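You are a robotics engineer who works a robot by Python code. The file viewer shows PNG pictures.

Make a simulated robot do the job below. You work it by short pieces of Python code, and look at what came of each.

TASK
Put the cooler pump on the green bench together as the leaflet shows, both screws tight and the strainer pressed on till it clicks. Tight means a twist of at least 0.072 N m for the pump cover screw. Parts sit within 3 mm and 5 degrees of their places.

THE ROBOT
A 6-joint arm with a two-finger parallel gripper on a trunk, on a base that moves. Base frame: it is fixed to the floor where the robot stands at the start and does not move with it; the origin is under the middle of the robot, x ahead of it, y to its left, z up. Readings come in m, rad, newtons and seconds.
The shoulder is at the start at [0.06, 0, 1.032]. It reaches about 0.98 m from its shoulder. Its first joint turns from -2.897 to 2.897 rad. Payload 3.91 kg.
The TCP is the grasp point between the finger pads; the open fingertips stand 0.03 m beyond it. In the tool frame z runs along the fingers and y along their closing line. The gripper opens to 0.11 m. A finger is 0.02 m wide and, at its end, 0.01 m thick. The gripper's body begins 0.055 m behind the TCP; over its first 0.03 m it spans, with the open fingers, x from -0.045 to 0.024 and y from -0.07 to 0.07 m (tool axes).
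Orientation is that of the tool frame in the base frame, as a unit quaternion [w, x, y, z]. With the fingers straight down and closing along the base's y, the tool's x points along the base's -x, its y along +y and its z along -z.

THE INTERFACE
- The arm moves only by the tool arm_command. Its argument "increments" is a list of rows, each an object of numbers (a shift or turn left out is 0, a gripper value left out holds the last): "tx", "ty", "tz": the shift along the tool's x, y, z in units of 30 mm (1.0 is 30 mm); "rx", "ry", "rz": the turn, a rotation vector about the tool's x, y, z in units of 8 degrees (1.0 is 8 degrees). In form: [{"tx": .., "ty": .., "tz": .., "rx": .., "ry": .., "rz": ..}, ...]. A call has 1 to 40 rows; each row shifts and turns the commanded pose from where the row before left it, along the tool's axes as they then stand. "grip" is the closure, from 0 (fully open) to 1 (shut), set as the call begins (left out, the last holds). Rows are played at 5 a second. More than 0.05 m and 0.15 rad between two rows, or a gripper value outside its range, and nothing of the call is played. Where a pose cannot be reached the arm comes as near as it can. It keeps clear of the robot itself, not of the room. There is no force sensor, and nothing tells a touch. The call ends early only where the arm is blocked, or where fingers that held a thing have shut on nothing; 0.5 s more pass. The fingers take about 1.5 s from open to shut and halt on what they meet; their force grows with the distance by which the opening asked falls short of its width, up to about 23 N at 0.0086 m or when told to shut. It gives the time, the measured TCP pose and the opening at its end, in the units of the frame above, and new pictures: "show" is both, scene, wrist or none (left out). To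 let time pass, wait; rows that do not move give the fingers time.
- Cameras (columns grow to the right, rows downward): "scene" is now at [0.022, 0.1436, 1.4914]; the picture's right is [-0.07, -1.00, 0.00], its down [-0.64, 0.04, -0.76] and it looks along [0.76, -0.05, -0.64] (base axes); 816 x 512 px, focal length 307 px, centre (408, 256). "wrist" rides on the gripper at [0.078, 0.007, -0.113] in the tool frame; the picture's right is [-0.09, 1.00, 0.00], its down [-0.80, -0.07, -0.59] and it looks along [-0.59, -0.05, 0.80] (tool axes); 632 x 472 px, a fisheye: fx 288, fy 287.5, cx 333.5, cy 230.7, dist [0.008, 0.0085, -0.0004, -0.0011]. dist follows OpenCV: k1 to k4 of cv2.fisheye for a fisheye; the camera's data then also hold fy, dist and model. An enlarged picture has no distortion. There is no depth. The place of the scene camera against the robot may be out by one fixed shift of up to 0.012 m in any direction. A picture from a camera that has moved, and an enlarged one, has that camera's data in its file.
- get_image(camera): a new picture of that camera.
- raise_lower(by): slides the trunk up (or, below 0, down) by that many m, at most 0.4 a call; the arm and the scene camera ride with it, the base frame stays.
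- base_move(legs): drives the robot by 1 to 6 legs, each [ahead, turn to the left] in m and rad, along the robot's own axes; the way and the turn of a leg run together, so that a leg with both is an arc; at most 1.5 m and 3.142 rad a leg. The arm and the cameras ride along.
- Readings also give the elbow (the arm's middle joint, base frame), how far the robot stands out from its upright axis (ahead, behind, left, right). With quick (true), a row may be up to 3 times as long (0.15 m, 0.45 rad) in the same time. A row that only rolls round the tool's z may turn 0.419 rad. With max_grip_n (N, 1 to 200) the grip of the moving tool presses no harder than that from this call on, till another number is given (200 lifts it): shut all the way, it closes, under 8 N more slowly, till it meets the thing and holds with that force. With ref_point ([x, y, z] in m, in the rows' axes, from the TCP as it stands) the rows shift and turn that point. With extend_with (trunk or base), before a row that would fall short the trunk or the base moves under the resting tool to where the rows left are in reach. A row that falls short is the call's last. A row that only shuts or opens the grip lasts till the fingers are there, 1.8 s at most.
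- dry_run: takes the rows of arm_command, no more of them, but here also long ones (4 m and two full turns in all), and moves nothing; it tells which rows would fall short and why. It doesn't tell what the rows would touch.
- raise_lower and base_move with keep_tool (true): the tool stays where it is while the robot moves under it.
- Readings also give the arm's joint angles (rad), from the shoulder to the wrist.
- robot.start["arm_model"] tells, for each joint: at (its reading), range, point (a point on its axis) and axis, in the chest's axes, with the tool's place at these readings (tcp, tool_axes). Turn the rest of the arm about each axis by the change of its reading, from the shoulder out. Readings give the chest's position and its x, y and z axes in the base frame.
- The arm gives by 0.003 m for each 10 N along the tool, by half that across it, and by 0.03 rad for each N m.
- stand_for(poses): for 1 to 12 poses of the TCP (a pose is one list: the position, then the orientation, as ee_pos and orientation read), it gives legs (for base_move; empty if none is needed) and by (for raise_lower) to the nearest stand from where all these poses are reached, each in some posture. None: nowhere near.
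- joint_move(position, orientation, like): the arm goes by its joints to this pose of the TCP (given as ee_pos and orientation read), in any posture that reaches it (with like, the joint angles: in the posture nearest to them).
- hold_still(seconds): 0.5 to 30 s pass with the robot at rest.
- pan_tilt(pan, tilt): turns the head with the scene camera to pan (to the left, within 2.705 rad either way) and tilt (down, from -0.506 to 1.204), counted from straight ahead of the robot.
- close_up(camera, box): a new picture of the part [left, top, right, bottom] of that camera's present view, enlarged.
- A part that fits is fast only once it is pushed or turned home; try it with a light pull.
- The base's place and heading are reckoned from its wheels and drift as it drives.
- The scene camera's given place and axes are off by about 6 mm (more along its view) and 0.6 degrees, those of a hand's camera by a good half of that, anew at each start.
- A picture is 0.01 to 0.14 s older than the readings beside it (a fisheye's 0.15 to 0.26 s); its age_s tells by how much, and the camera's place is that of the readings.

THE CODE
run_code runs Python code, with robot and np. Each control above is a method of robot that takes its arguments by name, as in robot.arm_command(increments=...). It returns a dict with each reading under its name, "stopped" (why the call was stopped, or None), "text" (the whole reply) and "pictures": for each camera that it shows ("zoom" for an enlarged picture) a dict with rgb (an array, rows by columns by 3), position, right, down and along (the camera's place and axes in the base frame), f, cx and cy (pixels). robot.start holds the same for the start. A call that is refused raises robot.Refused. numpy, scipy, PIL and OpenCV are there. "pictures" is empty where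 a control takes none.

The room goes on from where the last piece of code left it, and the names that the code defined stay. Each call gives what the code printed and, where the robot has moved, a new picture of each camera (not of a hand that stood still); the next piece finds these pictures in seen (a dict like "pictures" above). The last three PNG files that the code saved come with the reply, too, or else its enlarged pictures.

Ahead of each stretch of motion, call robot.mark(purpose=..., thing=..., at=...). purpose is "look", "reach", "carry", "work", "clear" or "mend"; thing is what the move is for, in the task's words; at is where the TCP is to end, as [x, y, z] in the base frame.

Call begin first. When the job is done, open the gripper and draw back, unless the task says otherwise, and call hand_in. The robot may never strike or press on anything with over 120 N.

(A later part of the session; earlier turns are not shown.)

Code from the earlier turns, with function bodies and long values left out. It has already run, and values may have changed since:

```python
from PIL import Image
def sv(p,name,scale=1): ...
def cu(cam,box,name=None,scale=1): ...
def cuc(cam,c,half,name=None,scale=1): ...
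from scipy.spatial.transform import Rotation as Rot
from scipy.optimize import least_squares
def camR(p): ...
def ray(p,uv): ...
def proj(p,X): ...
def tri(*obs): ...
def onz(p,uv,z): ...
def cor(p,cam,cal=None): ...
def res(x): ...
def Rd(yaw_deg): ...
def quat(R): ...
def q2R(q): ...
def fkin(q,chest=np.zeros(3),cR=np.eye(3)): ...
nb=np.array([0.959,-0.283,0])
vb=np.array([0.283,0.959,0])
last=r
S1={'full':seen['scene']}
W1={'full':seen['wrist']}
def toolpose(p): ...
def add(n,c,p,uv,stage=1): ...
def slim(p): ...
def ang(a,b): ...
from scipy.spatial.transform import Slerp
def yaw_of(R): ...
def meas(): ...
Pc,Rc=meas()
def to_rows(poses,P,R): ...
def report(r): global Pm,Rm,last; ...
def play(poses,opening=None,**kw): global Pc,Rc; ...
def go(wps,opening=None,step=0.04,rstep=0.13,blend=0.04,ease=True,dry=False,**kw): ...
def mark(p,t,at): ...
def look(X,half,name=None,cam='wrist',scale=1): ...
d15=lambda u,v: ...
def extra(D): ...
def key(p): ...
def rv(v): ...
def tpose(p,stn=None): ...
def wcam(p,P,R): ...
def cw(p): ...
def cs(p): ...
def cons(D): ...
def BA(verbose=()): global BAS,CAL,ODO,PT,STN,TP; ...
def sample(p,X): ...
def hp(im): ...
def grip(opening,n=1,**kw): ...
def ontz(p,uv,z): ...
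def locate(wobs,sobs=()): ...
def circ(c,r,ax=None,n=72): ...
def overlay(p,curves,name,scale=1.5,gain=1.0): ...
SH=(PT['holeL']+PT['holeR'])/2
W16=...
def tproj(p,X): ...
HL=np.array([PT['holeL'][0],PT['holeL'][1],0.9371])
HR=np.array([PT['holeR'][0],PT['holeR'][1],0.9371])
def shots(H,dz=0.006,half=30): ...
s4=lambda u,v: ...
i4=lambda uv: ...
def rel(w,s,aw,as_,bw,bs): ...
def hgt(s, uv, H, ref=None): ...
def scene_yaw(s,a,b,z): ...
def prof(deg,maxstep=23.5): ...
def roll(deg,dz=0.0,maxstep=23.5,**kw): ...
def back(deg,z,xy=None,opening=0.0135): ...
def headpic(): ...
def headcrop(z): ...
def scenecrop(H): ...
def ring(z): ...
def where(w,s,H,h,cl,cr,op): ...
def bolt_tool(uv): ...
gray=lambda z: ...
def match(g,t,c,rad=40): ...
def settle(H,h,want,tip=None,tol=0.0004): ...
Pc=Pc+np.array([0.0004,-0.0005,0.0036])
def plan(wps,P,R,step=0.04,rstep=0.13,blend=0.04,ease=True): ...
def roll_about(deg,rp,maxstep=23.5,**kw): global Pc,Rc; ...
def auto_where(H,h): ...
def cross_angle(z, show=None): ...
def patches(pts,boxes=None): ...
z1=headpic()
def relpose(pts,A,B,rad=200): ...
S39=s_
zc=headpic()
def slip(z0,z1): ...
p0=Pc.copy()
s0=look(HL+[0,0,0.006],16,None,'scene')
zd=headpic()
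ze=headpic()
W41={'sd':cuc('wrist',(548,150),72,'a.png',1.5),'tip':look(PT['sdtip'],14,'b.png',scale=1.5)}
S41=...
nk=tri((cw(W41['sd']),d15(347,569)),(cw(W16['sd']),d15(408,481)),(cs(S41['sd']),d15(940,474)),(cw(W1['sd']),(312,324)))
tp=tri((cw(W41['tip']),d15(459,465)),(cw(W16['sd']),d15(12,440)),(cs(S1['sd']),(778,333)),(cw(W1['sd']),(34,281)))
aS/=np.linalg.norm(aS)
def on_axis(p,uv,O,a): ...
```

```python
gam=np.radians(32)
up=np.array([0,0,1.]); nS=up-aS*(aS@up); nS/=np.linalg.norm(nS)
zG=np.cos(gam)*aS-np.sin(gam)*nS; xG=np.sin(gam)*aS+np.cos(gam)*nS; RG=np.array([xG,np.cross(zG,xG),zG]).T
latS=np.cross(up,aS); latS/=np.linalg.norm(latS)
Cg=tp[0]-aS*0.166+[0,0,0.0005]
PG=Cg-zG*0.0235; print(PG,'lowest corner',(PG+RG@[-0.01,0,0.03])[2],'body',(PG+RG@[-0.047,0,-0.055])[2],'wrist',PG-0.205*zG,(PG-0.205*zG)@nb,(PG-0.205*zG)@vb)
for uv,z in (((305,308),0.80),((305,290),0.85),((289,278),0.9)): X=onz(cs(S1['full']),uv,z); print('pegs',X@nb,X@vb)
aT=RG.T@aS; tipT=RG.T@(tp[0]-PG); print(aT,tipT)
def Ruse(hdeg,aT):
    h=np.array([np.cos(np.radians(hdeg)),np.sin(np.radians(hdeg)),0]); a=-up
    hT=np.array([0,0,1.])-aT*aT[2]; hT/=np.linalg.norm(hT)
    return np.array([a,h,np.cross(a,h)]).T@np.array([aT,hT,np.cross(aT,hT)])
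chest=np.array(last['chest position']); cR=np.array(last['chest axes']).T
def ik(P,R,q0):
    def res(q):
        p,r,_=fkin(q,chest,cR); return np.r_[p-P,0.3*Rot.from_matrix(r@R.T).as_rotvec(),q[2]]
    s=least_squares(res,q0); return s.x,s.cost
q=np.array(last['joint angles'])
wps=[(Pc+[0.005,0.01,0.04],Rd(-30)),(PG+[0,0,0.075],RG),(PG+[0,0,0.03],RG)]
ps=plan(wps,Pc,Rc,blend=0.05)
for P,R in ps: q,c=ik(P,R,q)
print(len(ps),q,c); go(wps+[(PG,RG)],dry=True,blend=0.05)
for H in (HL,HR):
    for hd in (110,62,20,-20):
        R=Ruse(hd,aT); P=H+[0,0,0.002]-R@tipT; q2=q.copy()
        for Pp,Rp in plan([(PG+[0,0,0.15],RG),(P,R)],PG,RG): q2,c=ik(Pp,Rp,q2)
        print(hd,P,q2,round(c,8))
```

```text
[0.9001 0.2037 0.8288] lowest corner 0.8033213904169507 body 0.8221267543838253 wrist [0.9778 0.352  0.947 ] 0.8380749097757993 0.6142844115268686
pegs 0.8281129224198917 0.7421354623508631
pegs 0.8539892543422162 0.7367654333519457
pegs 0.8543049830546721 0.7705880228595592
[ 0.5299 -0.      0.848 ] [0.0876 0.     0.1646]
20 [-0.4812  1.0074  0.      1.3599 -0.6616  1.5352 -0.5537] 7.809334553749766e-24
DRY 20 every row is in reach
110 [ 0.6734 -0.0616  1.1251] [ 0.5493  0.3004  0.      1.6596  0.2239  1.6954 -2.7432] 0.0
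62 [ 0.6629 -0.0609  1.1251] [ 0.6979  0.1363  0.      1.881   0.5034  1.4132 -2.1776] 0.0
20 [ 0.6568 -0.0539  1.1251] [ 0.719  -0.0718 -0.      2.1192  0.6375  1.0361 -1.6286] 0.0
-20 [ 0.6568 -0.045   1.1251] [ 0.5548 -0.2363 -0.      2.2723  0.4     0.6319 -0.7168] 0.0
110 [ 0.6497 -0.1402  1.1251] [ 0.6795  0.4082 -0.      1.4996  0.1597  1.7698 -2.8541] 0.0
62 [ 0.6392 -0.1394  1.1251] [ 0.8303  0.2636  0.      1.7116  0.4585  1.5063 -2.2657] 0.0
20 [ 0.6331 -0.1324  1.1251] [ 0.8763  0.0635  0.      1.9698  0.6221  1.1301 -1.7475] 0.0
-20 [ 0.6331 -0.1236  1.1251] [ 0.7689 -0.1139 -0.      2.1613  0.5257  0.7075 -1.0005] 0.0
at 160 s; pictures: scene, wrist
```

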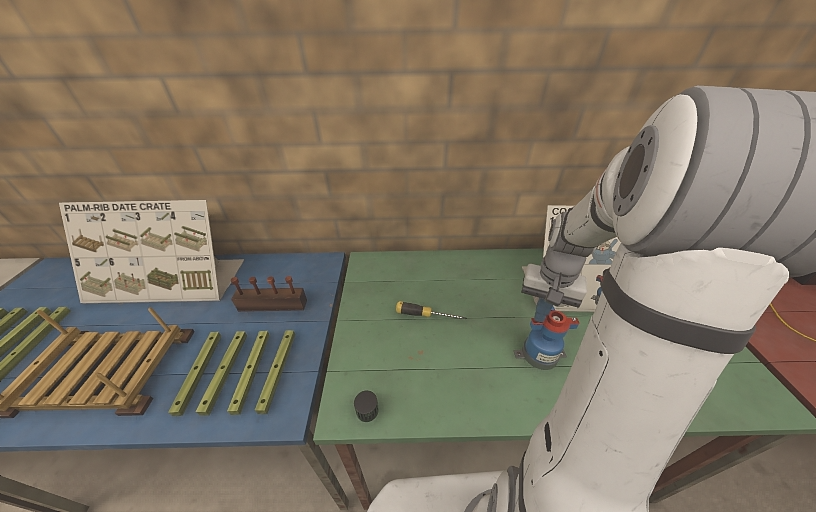

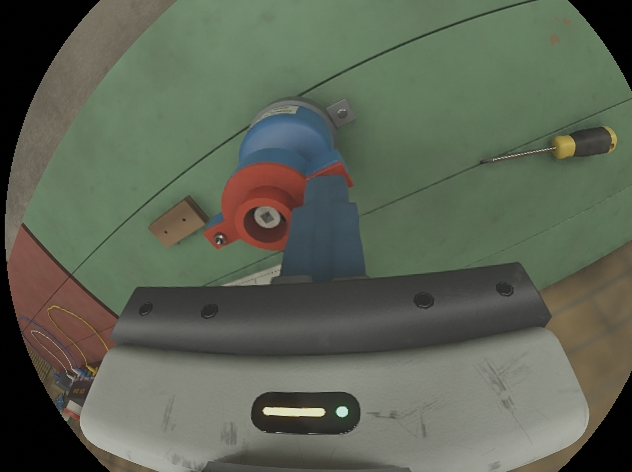

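```python
mark('reach','screwdriver',PG)
play([(Pc+[0,0.001,0.008],Rc),(Pc+[0.001,0.004,0.022],Rd(-37))],opening=0.012)
go([(PG+[-0.01,-0.01,0.085],RG),(PG+[0,0,0.025],RG)],blend=0.05,opening=0.058)
W42=look(tp[0]-aS*0.12,110,'a.png',scale=1.5)
S42=look(Cg+aS*0.02,24,'b.png','scene',1.5)
S42p=look(SH+[0,0,0.005],18,'c.png','scene',1.5)
print(proj(cw(W42),[tp[0],nk[0],PT['sdhole'],Cg])*1.5)
```

```text
t 161.4 stopped None open 0.0123 q [0.415, 0.161, 0.0, 2.138, 0.0, 0.841, -0.012] trunk [-0.457, 0.153]
 cmd [ 0.6702 -0.0451  0.9984] -37.0 meas [ 0.6689 -0.0438  0.9992] -36.98 err mm [-1.23  1.23  0.73] rot err [-0.0022 -0.0026  0.0003] ee [0.6692, -0.045, 0.998]
t 165.7 stopped None open 0.0585 q [-0.478, 1.014, 0.0, 1.356, -0.663, 1.532, -0.553] trunk [-0.457, 0.153]
 cmd [0.9001 0.2037 0.8538] 62.35 meas [0.8999 0.2027 0.8551] 62.34 err mm [-0.17 -1.01  1.29] rot err [ 0.0001 -0.0002 -0.0002] ee [0.8994, 0.2035, 0.8536]
[[454.7766 108.8645]
 [475.2689 468.993 ]
 [471.7692 885.8096]
 [492.0265 766.619 ]]
at 166 s; pictures: scene, wrist, a.png, b.png, c.png
```

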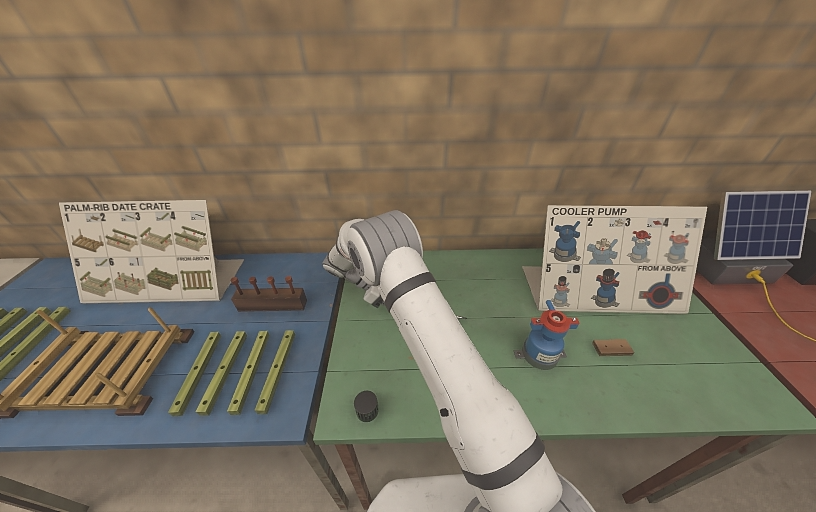

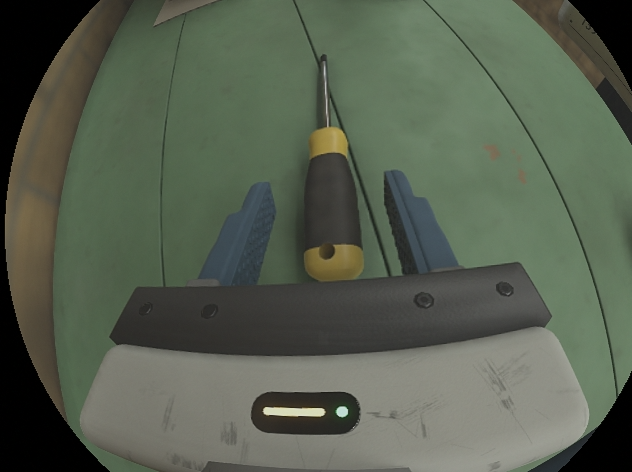

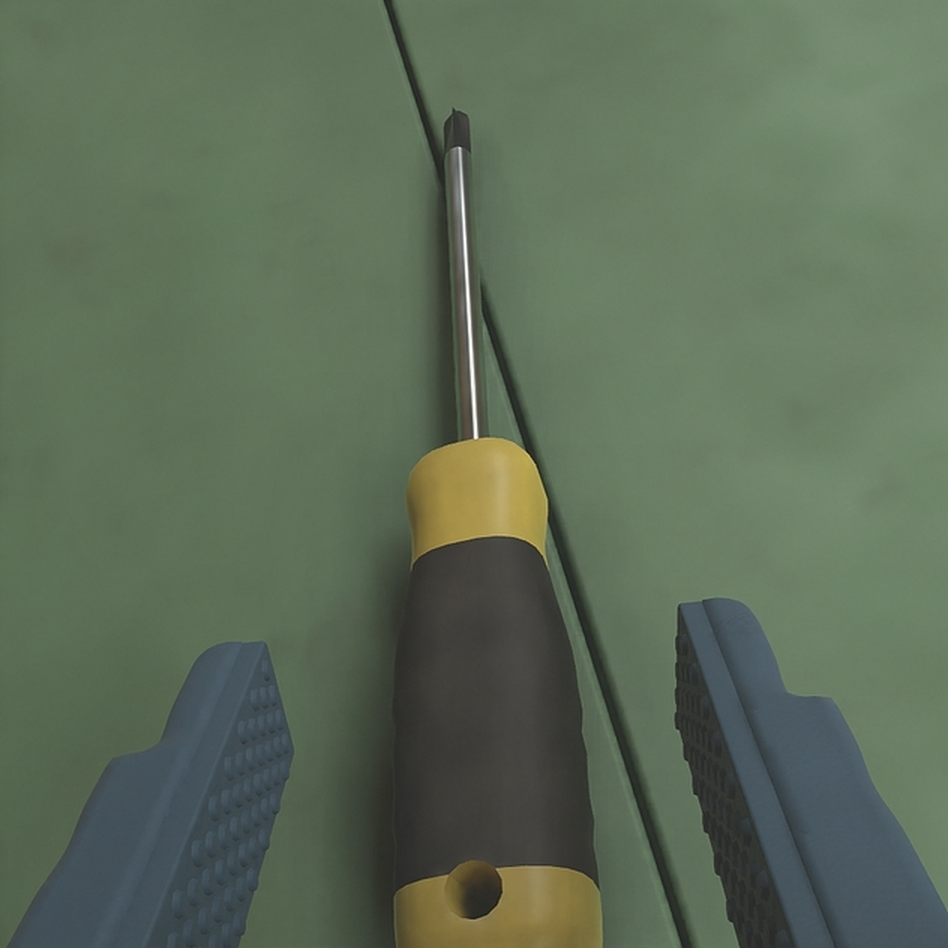

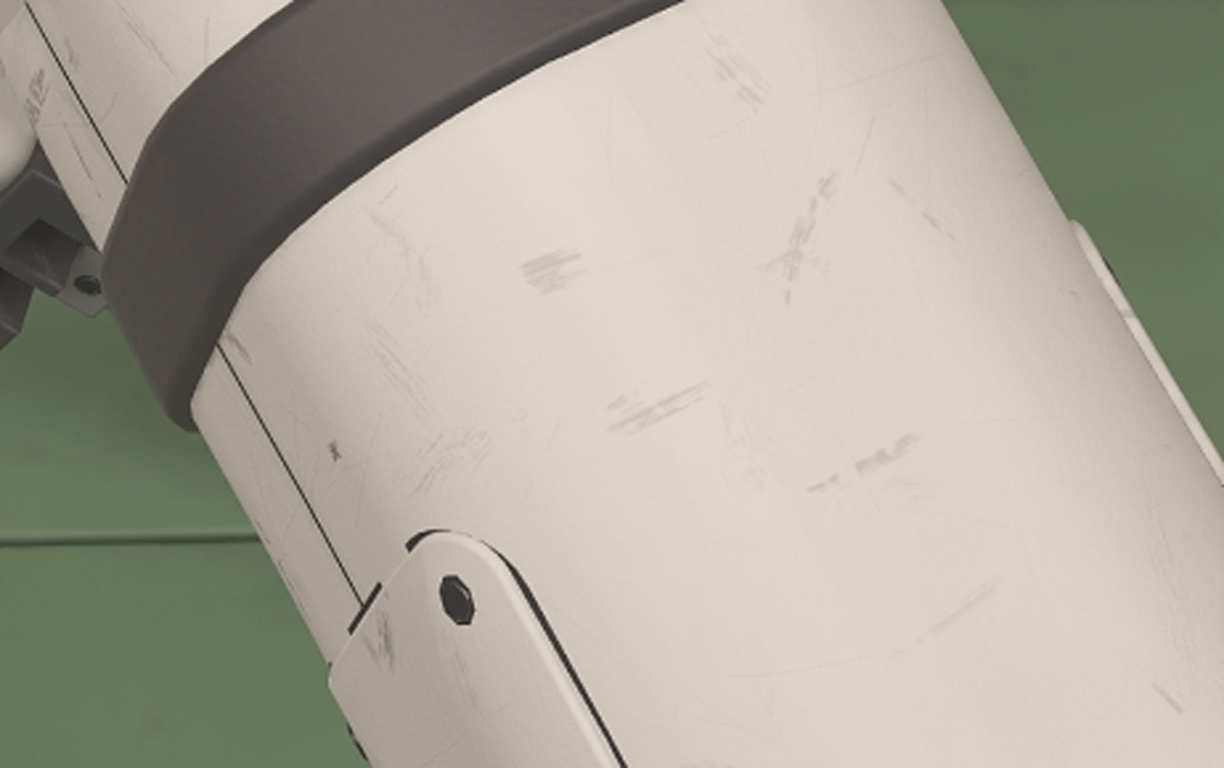

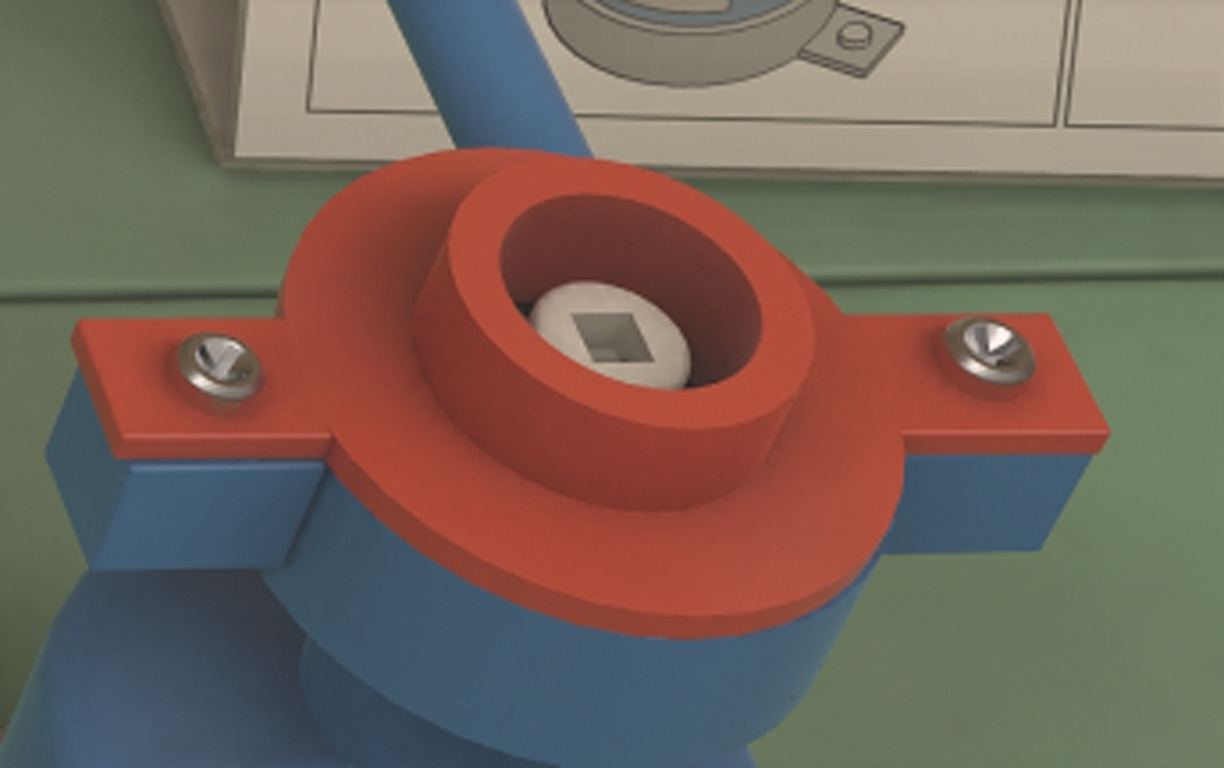

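```python
go([(PG-[0,0,0.0005],RG)],step=0.015,opening=0.046)
W43=look(tp[0]-aS*0.12,125,'b.png',scale=1.5); Ppick=Pm.copy()
print(proj(cw(W43),[tp[0],nk[0],PT['sdhole'],Cg])*1.5)
g=W43['rgb'].astype(float); c=np.round(proj(cw(W43),tp[0]-aS*0.115+[0,0,0.012])[0]).astype(int); col=g[c[1]-3:c[1]+4,c[0]-3:c[0]+4].mean((0,1)); print(col)
if col[0]>1.8*col[2]:
    r=grip(0.0,max_grip_n=200)
    W44=look(tp[0]-aS*0.12,125,'a.png',scale=1.5)
    W44t=look(tp[0],16,'c.png',scale=1.5)
```

```text
t 166.8 stopped None open 0.0462 q [-0.48, 1.061, 0.0, 1.342, -0.665, 1.506, -0.532] trunk [-0.457, 0.153]
 cmd [0.9001 0.2037 0.8283] 62.35 meas [0.9004 0.2033 0.8278] 62.38 err mm [ 0.32 -0.41 -0.45] rot err [-0.0013  0.0001  0.0007] ee [0.8993, 0.2028, 0.827]
[[468.6715 212.7493]
 [484.3591 516.4455]
 [476.0706 881.8386]
 [497.7164 778.8672]]
[159.102  139.6939  72.8367]
t 167.6 stopped None open 0.033 q [-0.48, 1.059, 0.0, 1.346, -0.665, 1.504, -0.531] trunk [-0.457, 0.153]
 cmd [0.9001 0.2037 0.8283] 62.35 meas [0.9001 0.2034 0.8283] 62.42 err mm [-0.01 -0.23  0.04] rot err [-0.0013 -0.0008  0.0018] ee [0.8989, 0.2029, 0.8275]
at 168 s; pictures: scene, wrist, b.png, a.png, c.png
```

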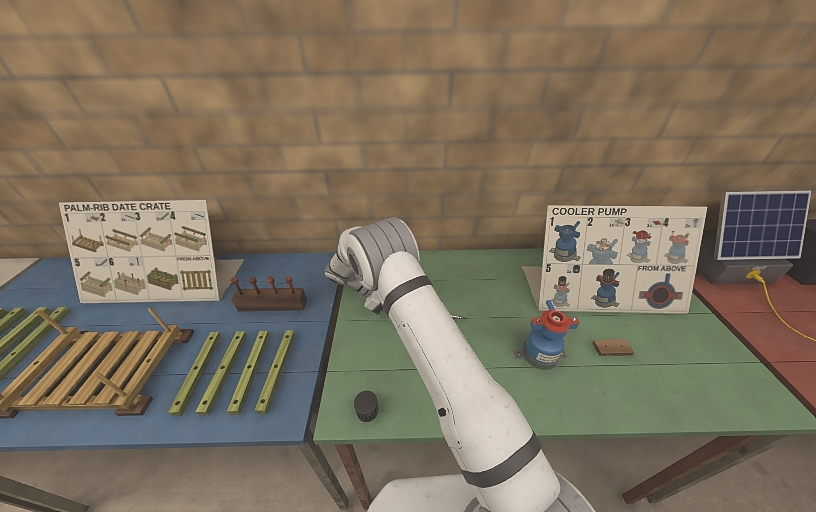

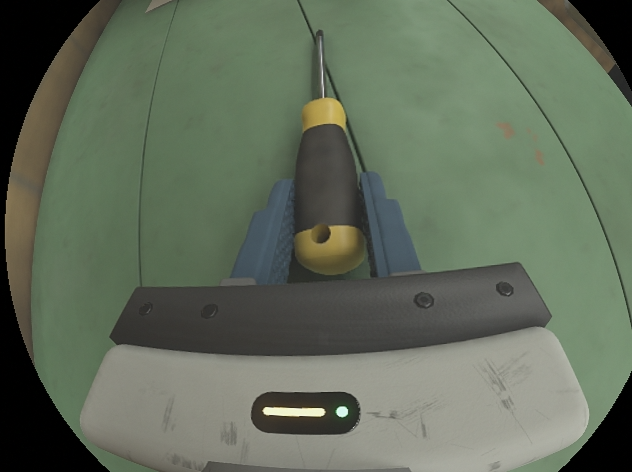

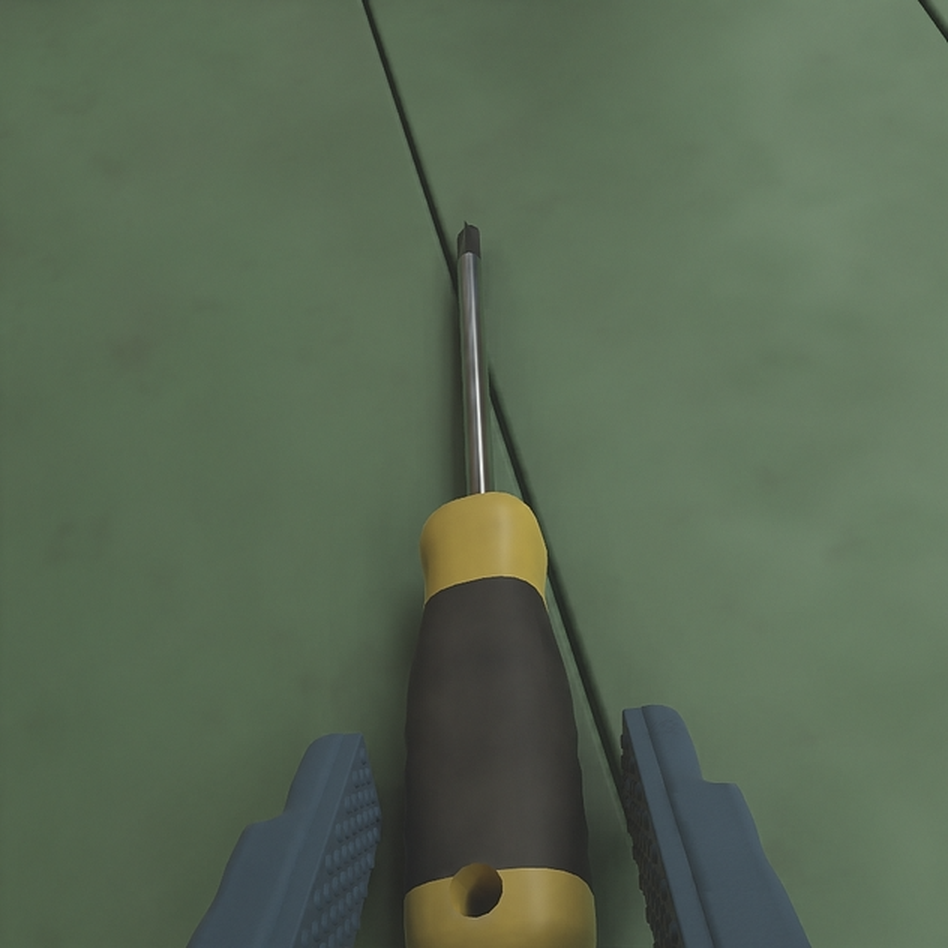

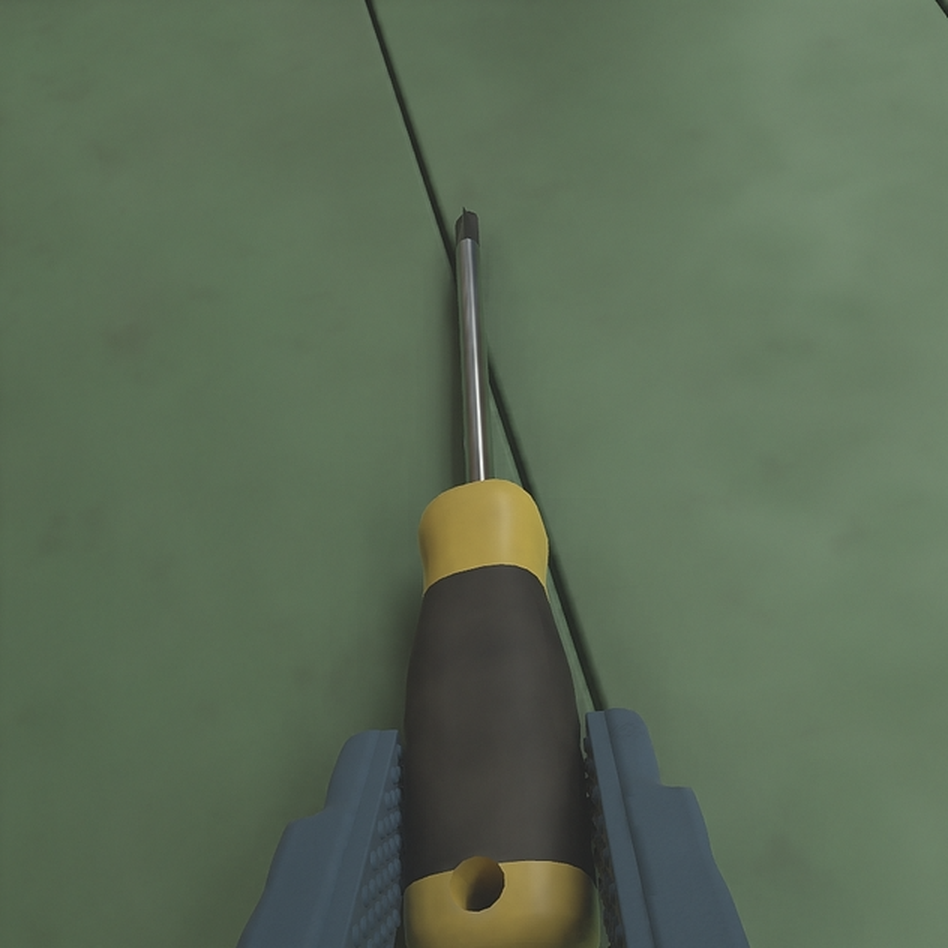

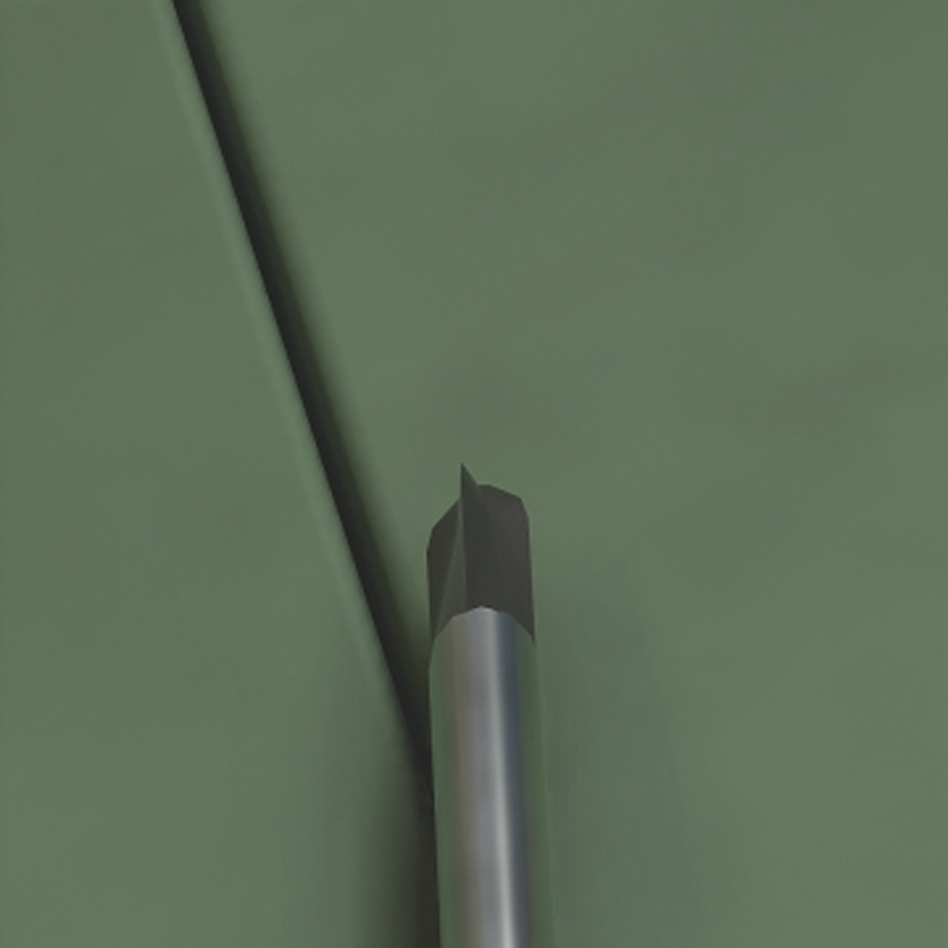

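```python
def topview(p,C,half=0.0055,n=440,gain=1.6):
    g=np.linspace(-half,half,n); xx,yy=np.meshgrid(g,-g)
    im=sample(p,np.stack([C[0]+xx,C[1]+yy,0*xx+C[2]],-1)); return np.clip(im*gain,0,255).astype(np.uint8)
def headtop(z,H,uv,h=0.0043):
    p=cw(z); return topview(p,onz(p,uv,H[2]+h))
sL=look(HL+[0,0,0.006],16,None,'scene'); sR=look(HR+[0,0,0.006],16,None,'scene')
top=[headtop(zd,HL,(196+243/500*240+1,196+275/500*240)),topview(cs(s0),HL+[0,0,0.0043]),topview(cs(sL),HL+[0,0,0.0043],gain=1.1)]
bot=[headtop(z1,HR,ring(z1)[0]),topview(cs(S39),HR+[0,0,0.0043],gain=1.1),topview(cs(sR),HR+[0,0,0.0043],gain=1.1)]
Image.fromarray(np.vstack([np.hstack(top),np.hstack(bot)])).save('c.png')
# screwdriver axis in the tool frame after the grip: pivot about the pads
q=wcam(W44t,np.zeros(3),np.eye(3)); CT=np.array([0,0,0.0232])
def on_sphere(p,uv,C,L):
    o,d=ray(p,uv); b=d@(C-o); return o+d*(b+np.sqrt(b*b-((C-o)@(C-o)-L*L)))
tipT2=on_sphere(q,d15(477,490),CT,0.166); aT2=(tipT2-CT)/0.166; print(tipT,tipT2,aT2)
Xb=on_sphere(q,d15(461.5,463),CT,0.1625); b=Xb-CT-aT2*((Xb-CT)@aT2); nT=np.cross([0,1,0],aT2); print(b*1000,np.degrees(np.arctan2(-b[1],b@nT)))
```

```text
[0.0876 0.     0.1646] [0.0882 0.     0.1638] [0.5314 0.0002 0.8471]
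[ 2.8742 -0.5496 -1.8029] 9.201846843698002
at 168 s; pictures: c.png
```

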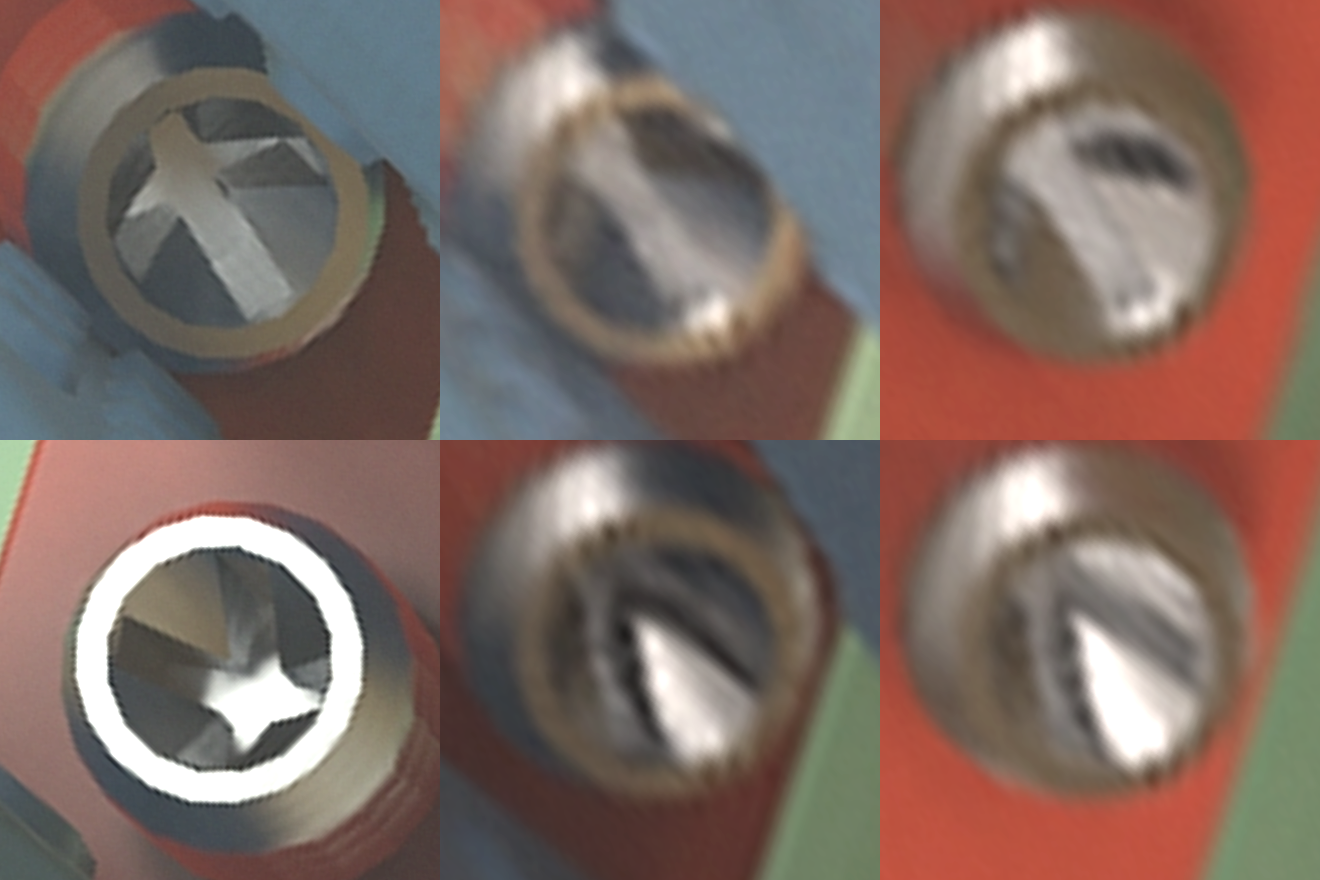

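```python
tipT=tipT2.copy(); aT=aT2.copy(); PGc=Pc.copy()
def tipgo(wps,step=0.028,rstep=0.11,blend=0.04,dry=False,**kw):
    ps=plan(wps,Pc+Rc@tipT,Rc,step,rstep,blend); poses=[(p-R@tipT,R) for p,R in ps]
    rows=to_rows(poses,Pc,Rc); mx=max(np.linalg.norm([r['tx'],r['ty'],r['tz']]) for r in rows)*0.03
    t=robot.dry_run(increments=rows)['text']
    if dry or mx>0.05 or 'every row is in reach' not in t: print('DRY',len(poses),mx,t); return ps
    play(poses,**kw)
Rl=Ruse(106,aT); T0=Pc+Rc@tipT; sl=Slerp([0,1],Rot.from_matrix([Rc,Rl])); mid=lambda u: sl(u).as_matrix()
wps=[(T0+[0,0,0.05],Rc),(np.array([0.775,0.05,0.965]),mid(0.4)),(HL+[0.004,0.004,0.055],Rl),(HL+[0,0,0.0165],Rl)]
mark('carry','screwdriver',HL+[0,0,0.002]-Rl@tipT)
tipgo(wps)
def tshots(H,dz=0.008):
    w=look(H+[0,0,dz],14,None); Image.fromarray(np.clip(w['rgb']*1.4,0,255).astype(np.uint8)).resize((948,948),Image.LANCZOS).save('a.png')
    s=look(H+[0,0,dz],16,None,'scene'); Image.fromarray(np.clip(s['rgb'][128:384,248:568]*1.25,0,255).astype(np.uint8)).resize((1280,1024),Image.LANCZOS).save('b.png')
    X=[H+[0,0,0.0043],Pm+Rm@tipT]; print('pred head,tip',proj(cw(w),X)*1.5,i4(proj(cs(s),X))); return w,s
W45,S45=tshots(HL)
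S45f=look(Pm+Rm@(tipT-0.09*aT),55,'c.png','scene',1.5)
```

```text
t 172.2 stopped None open 0.033 q [0.564, 0.284, 0.0, 1.635, 0.251, 1.719, -2.681] trunk [-0.457, 0.153]
 cmd [ 0.6724 -0.0613  1.1393] 106.02 meas [ 0.673  -0.0621  1.1393] 105.97 err mm [ 0.65 -0.82  0.02] rot err [-0.0045  0.0021  0.0001] ee [0.673, -0.0627, 1.14]
pred head,tip [[485.5186 453.6388]
 [492.5    549.    ]] [[625.1408 566.2421]
 [752.2048 330.6626]]
at 172 s; pictures: scene, wrist, a.png, b.png, c.png
```

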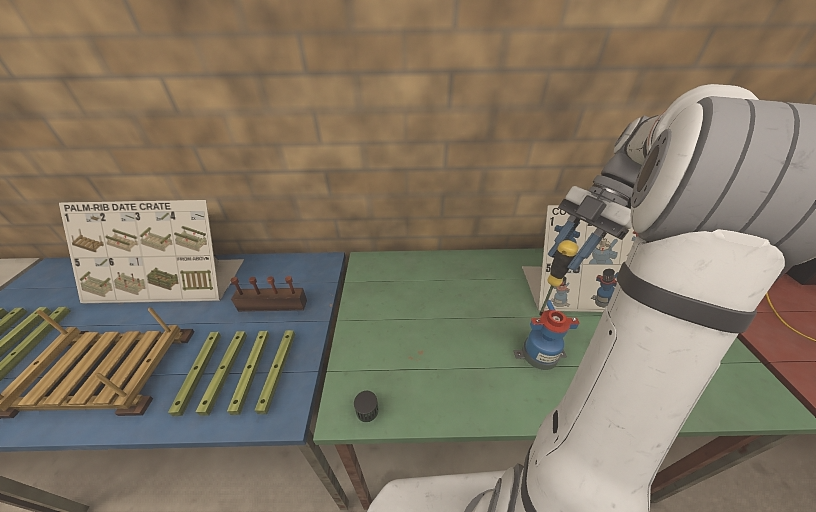

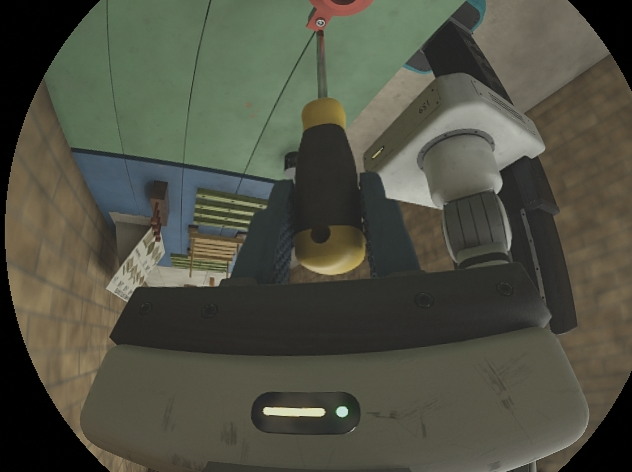

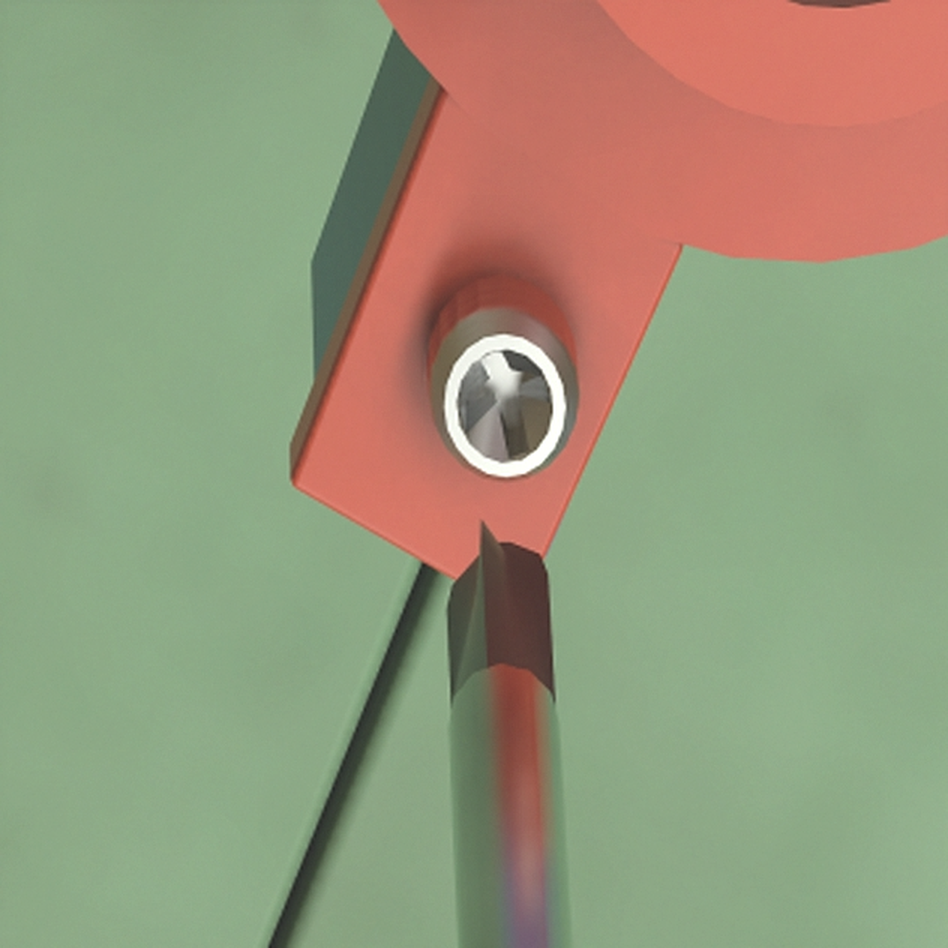

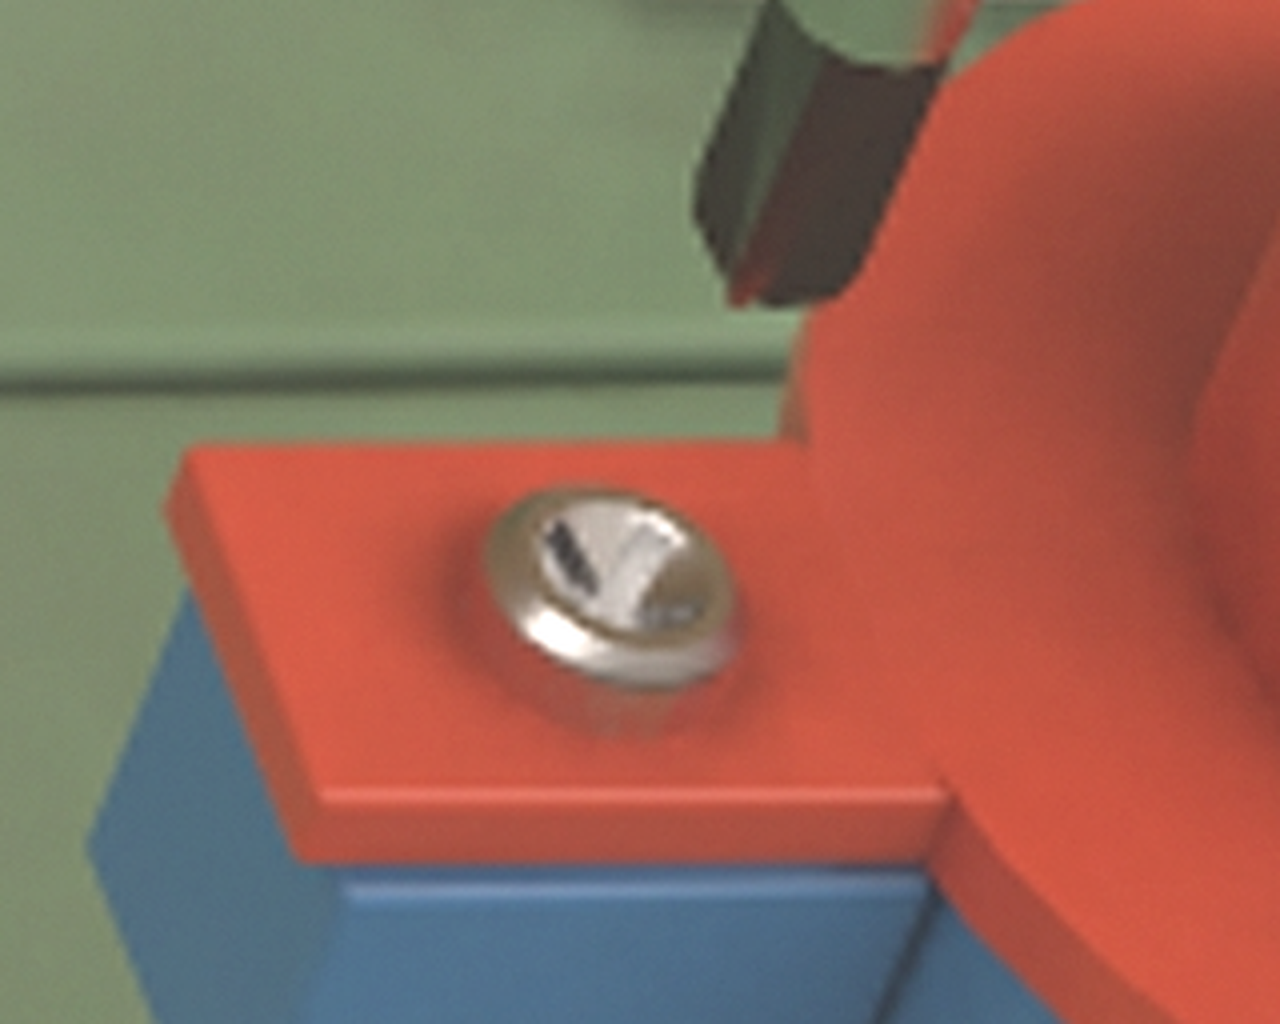

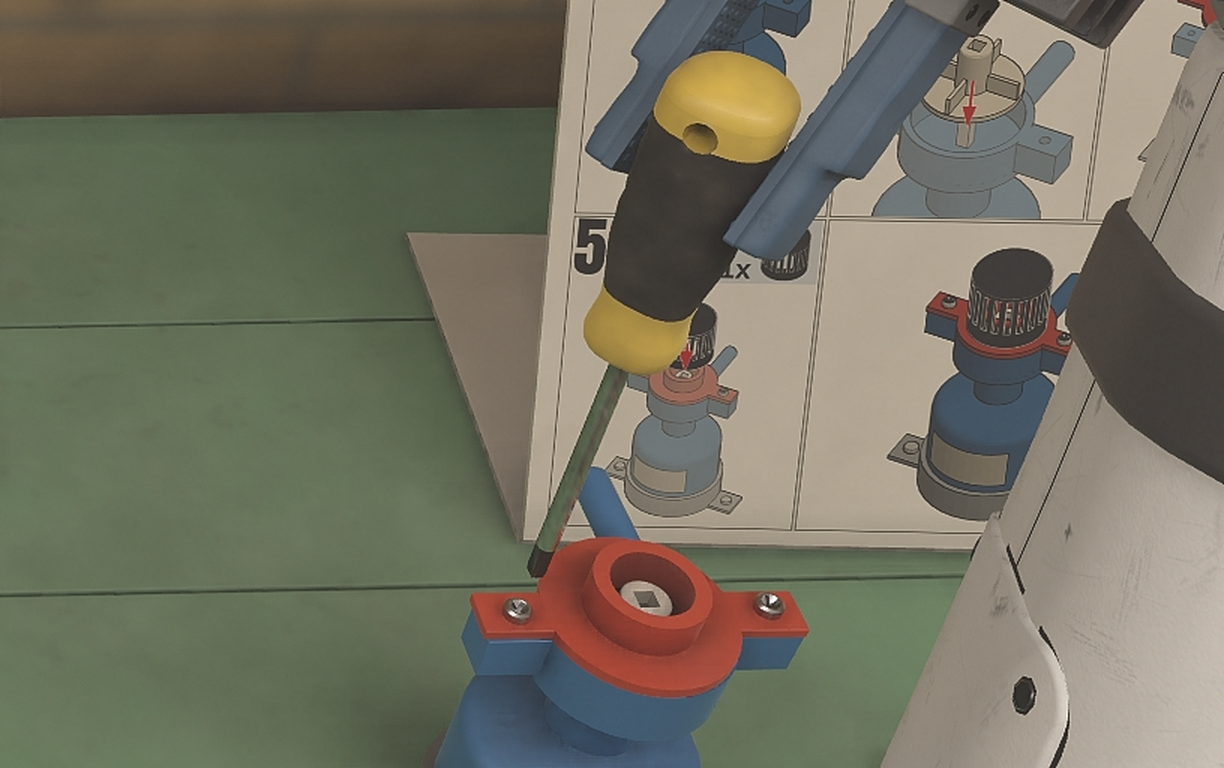

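```python
print(rel(W45,S45,d15(497,548),s4(765,292),d15(505,406),s4(625,567)))
print(Pc,Pm, Pm+Rm@tipT, Pc+Rc@tipT, aT, Rm@aT)
w,s=tshots(HL)
```

```text
(array([ 0.0006, -0.0009,  0.0149]), [0.0003, 0.0003], [0.001, 0.001])
[ 0.6724 -0.0613  1.1393] [ 0.673  -0.0621  1.1393] [ 0.6692 -0.0511  0.9536] [ 0.669  -0.0494  0.9536] [0.5314 0.0002 0.8471] [-0.0021 -0.0045 -1.    ]
pred head,tip [[485.5186 453.6388]
 [492.5    549.    ]] [[625.1408 566.2421]
 [752.2048 330.6626]]
at 172 s; pictures: a.png, b.png
```

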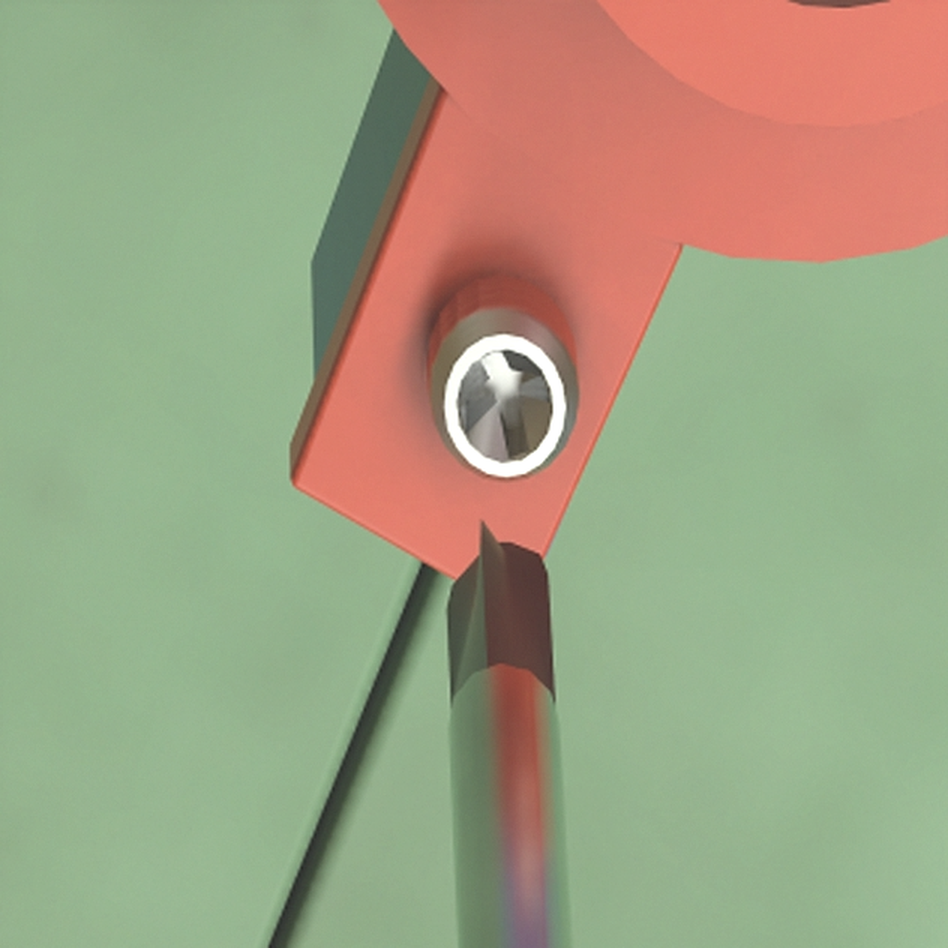

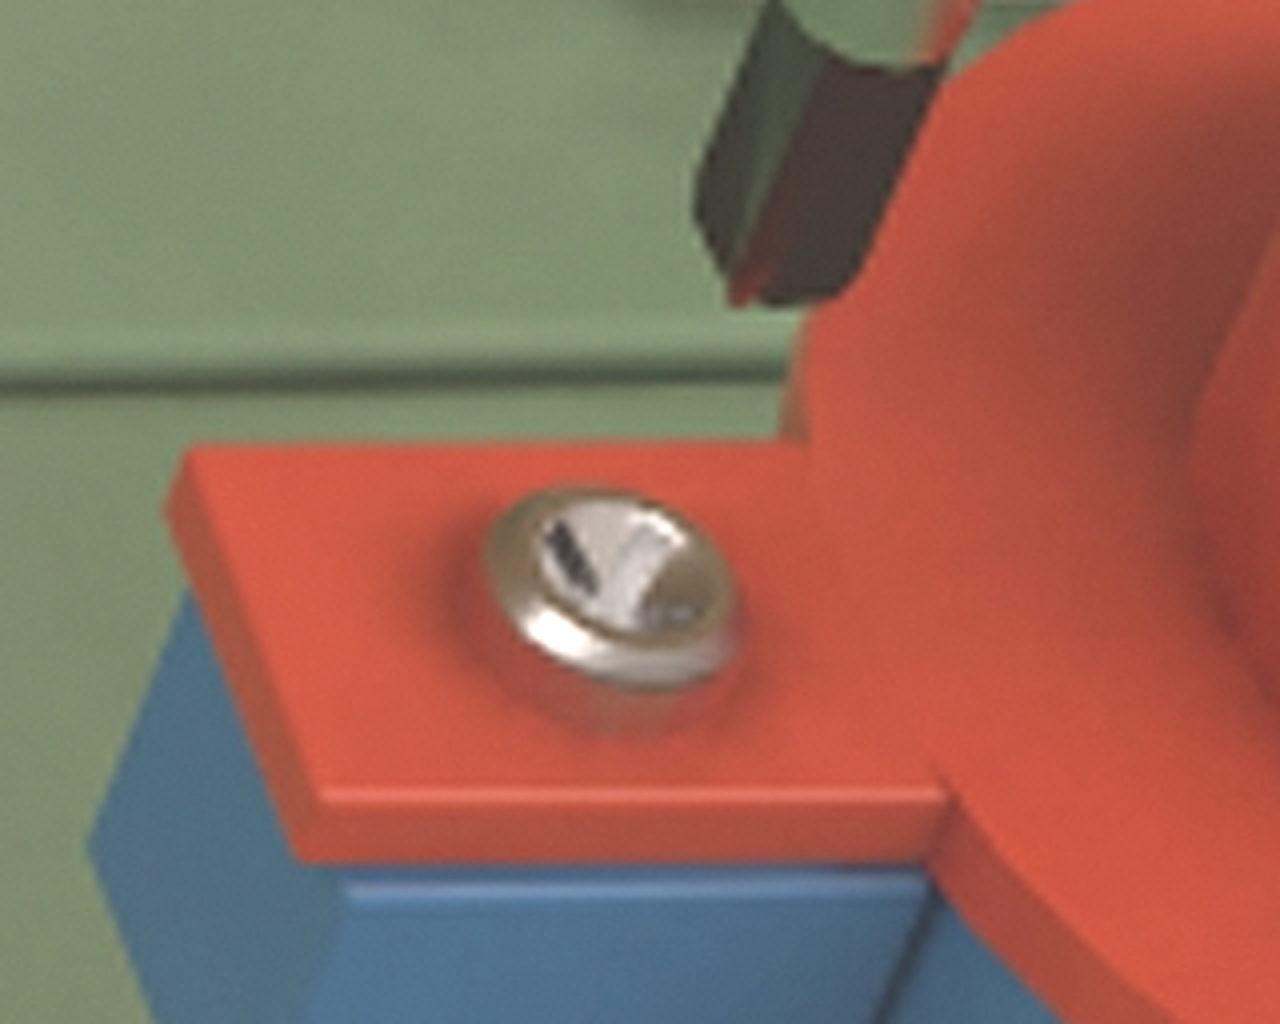

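```python
TL=(Pm+Rm@tipT)-np.array([0.0006,-0.0009,0.0149])  # measured-tip coordinate of head top
print(TL)
R1=Ruse(106,aT)
t=TL+[0,0.0002,0.002]
mark('reach','left pump cover screw (screwdriver tip into its recess)',t-R1@tipT)
tipgo([(t,R1)],step=0.006)
print(Pm+Rm@tipT, Rm@aT)
W46,S46=tshots(HL,0.005)
```

```text
[ 0.6686 -0.0502  0.9387]
t 173.3 stopped None open 0.033 q [0.564, 0.288, 0.0, 1.667, 0.25, 1.686, -2.691] trunk [-0.457, 0.153]
 cmd [ 0.672  -0.0618  1.1263] 106.02 meas [ 0.6725 -0.0617  1.1266] 105.93 err mm [0.47 0.16 0.26] rot err [-0.0047  0.0002 -0.0012] ee [0.6729, -0.0618, 1.1275]
[ 0.6691 -0.0507  0.9409] [-0.0002 -0.0047 -1.    ]
pred head,tip [[473.0715 474.0472]
 [474.35   443.85  ]] [[624.4622 499.8812]
 [649.7033 498.1151]]
at 173 s; pictures: scene, wrist, a.png, b.png
```

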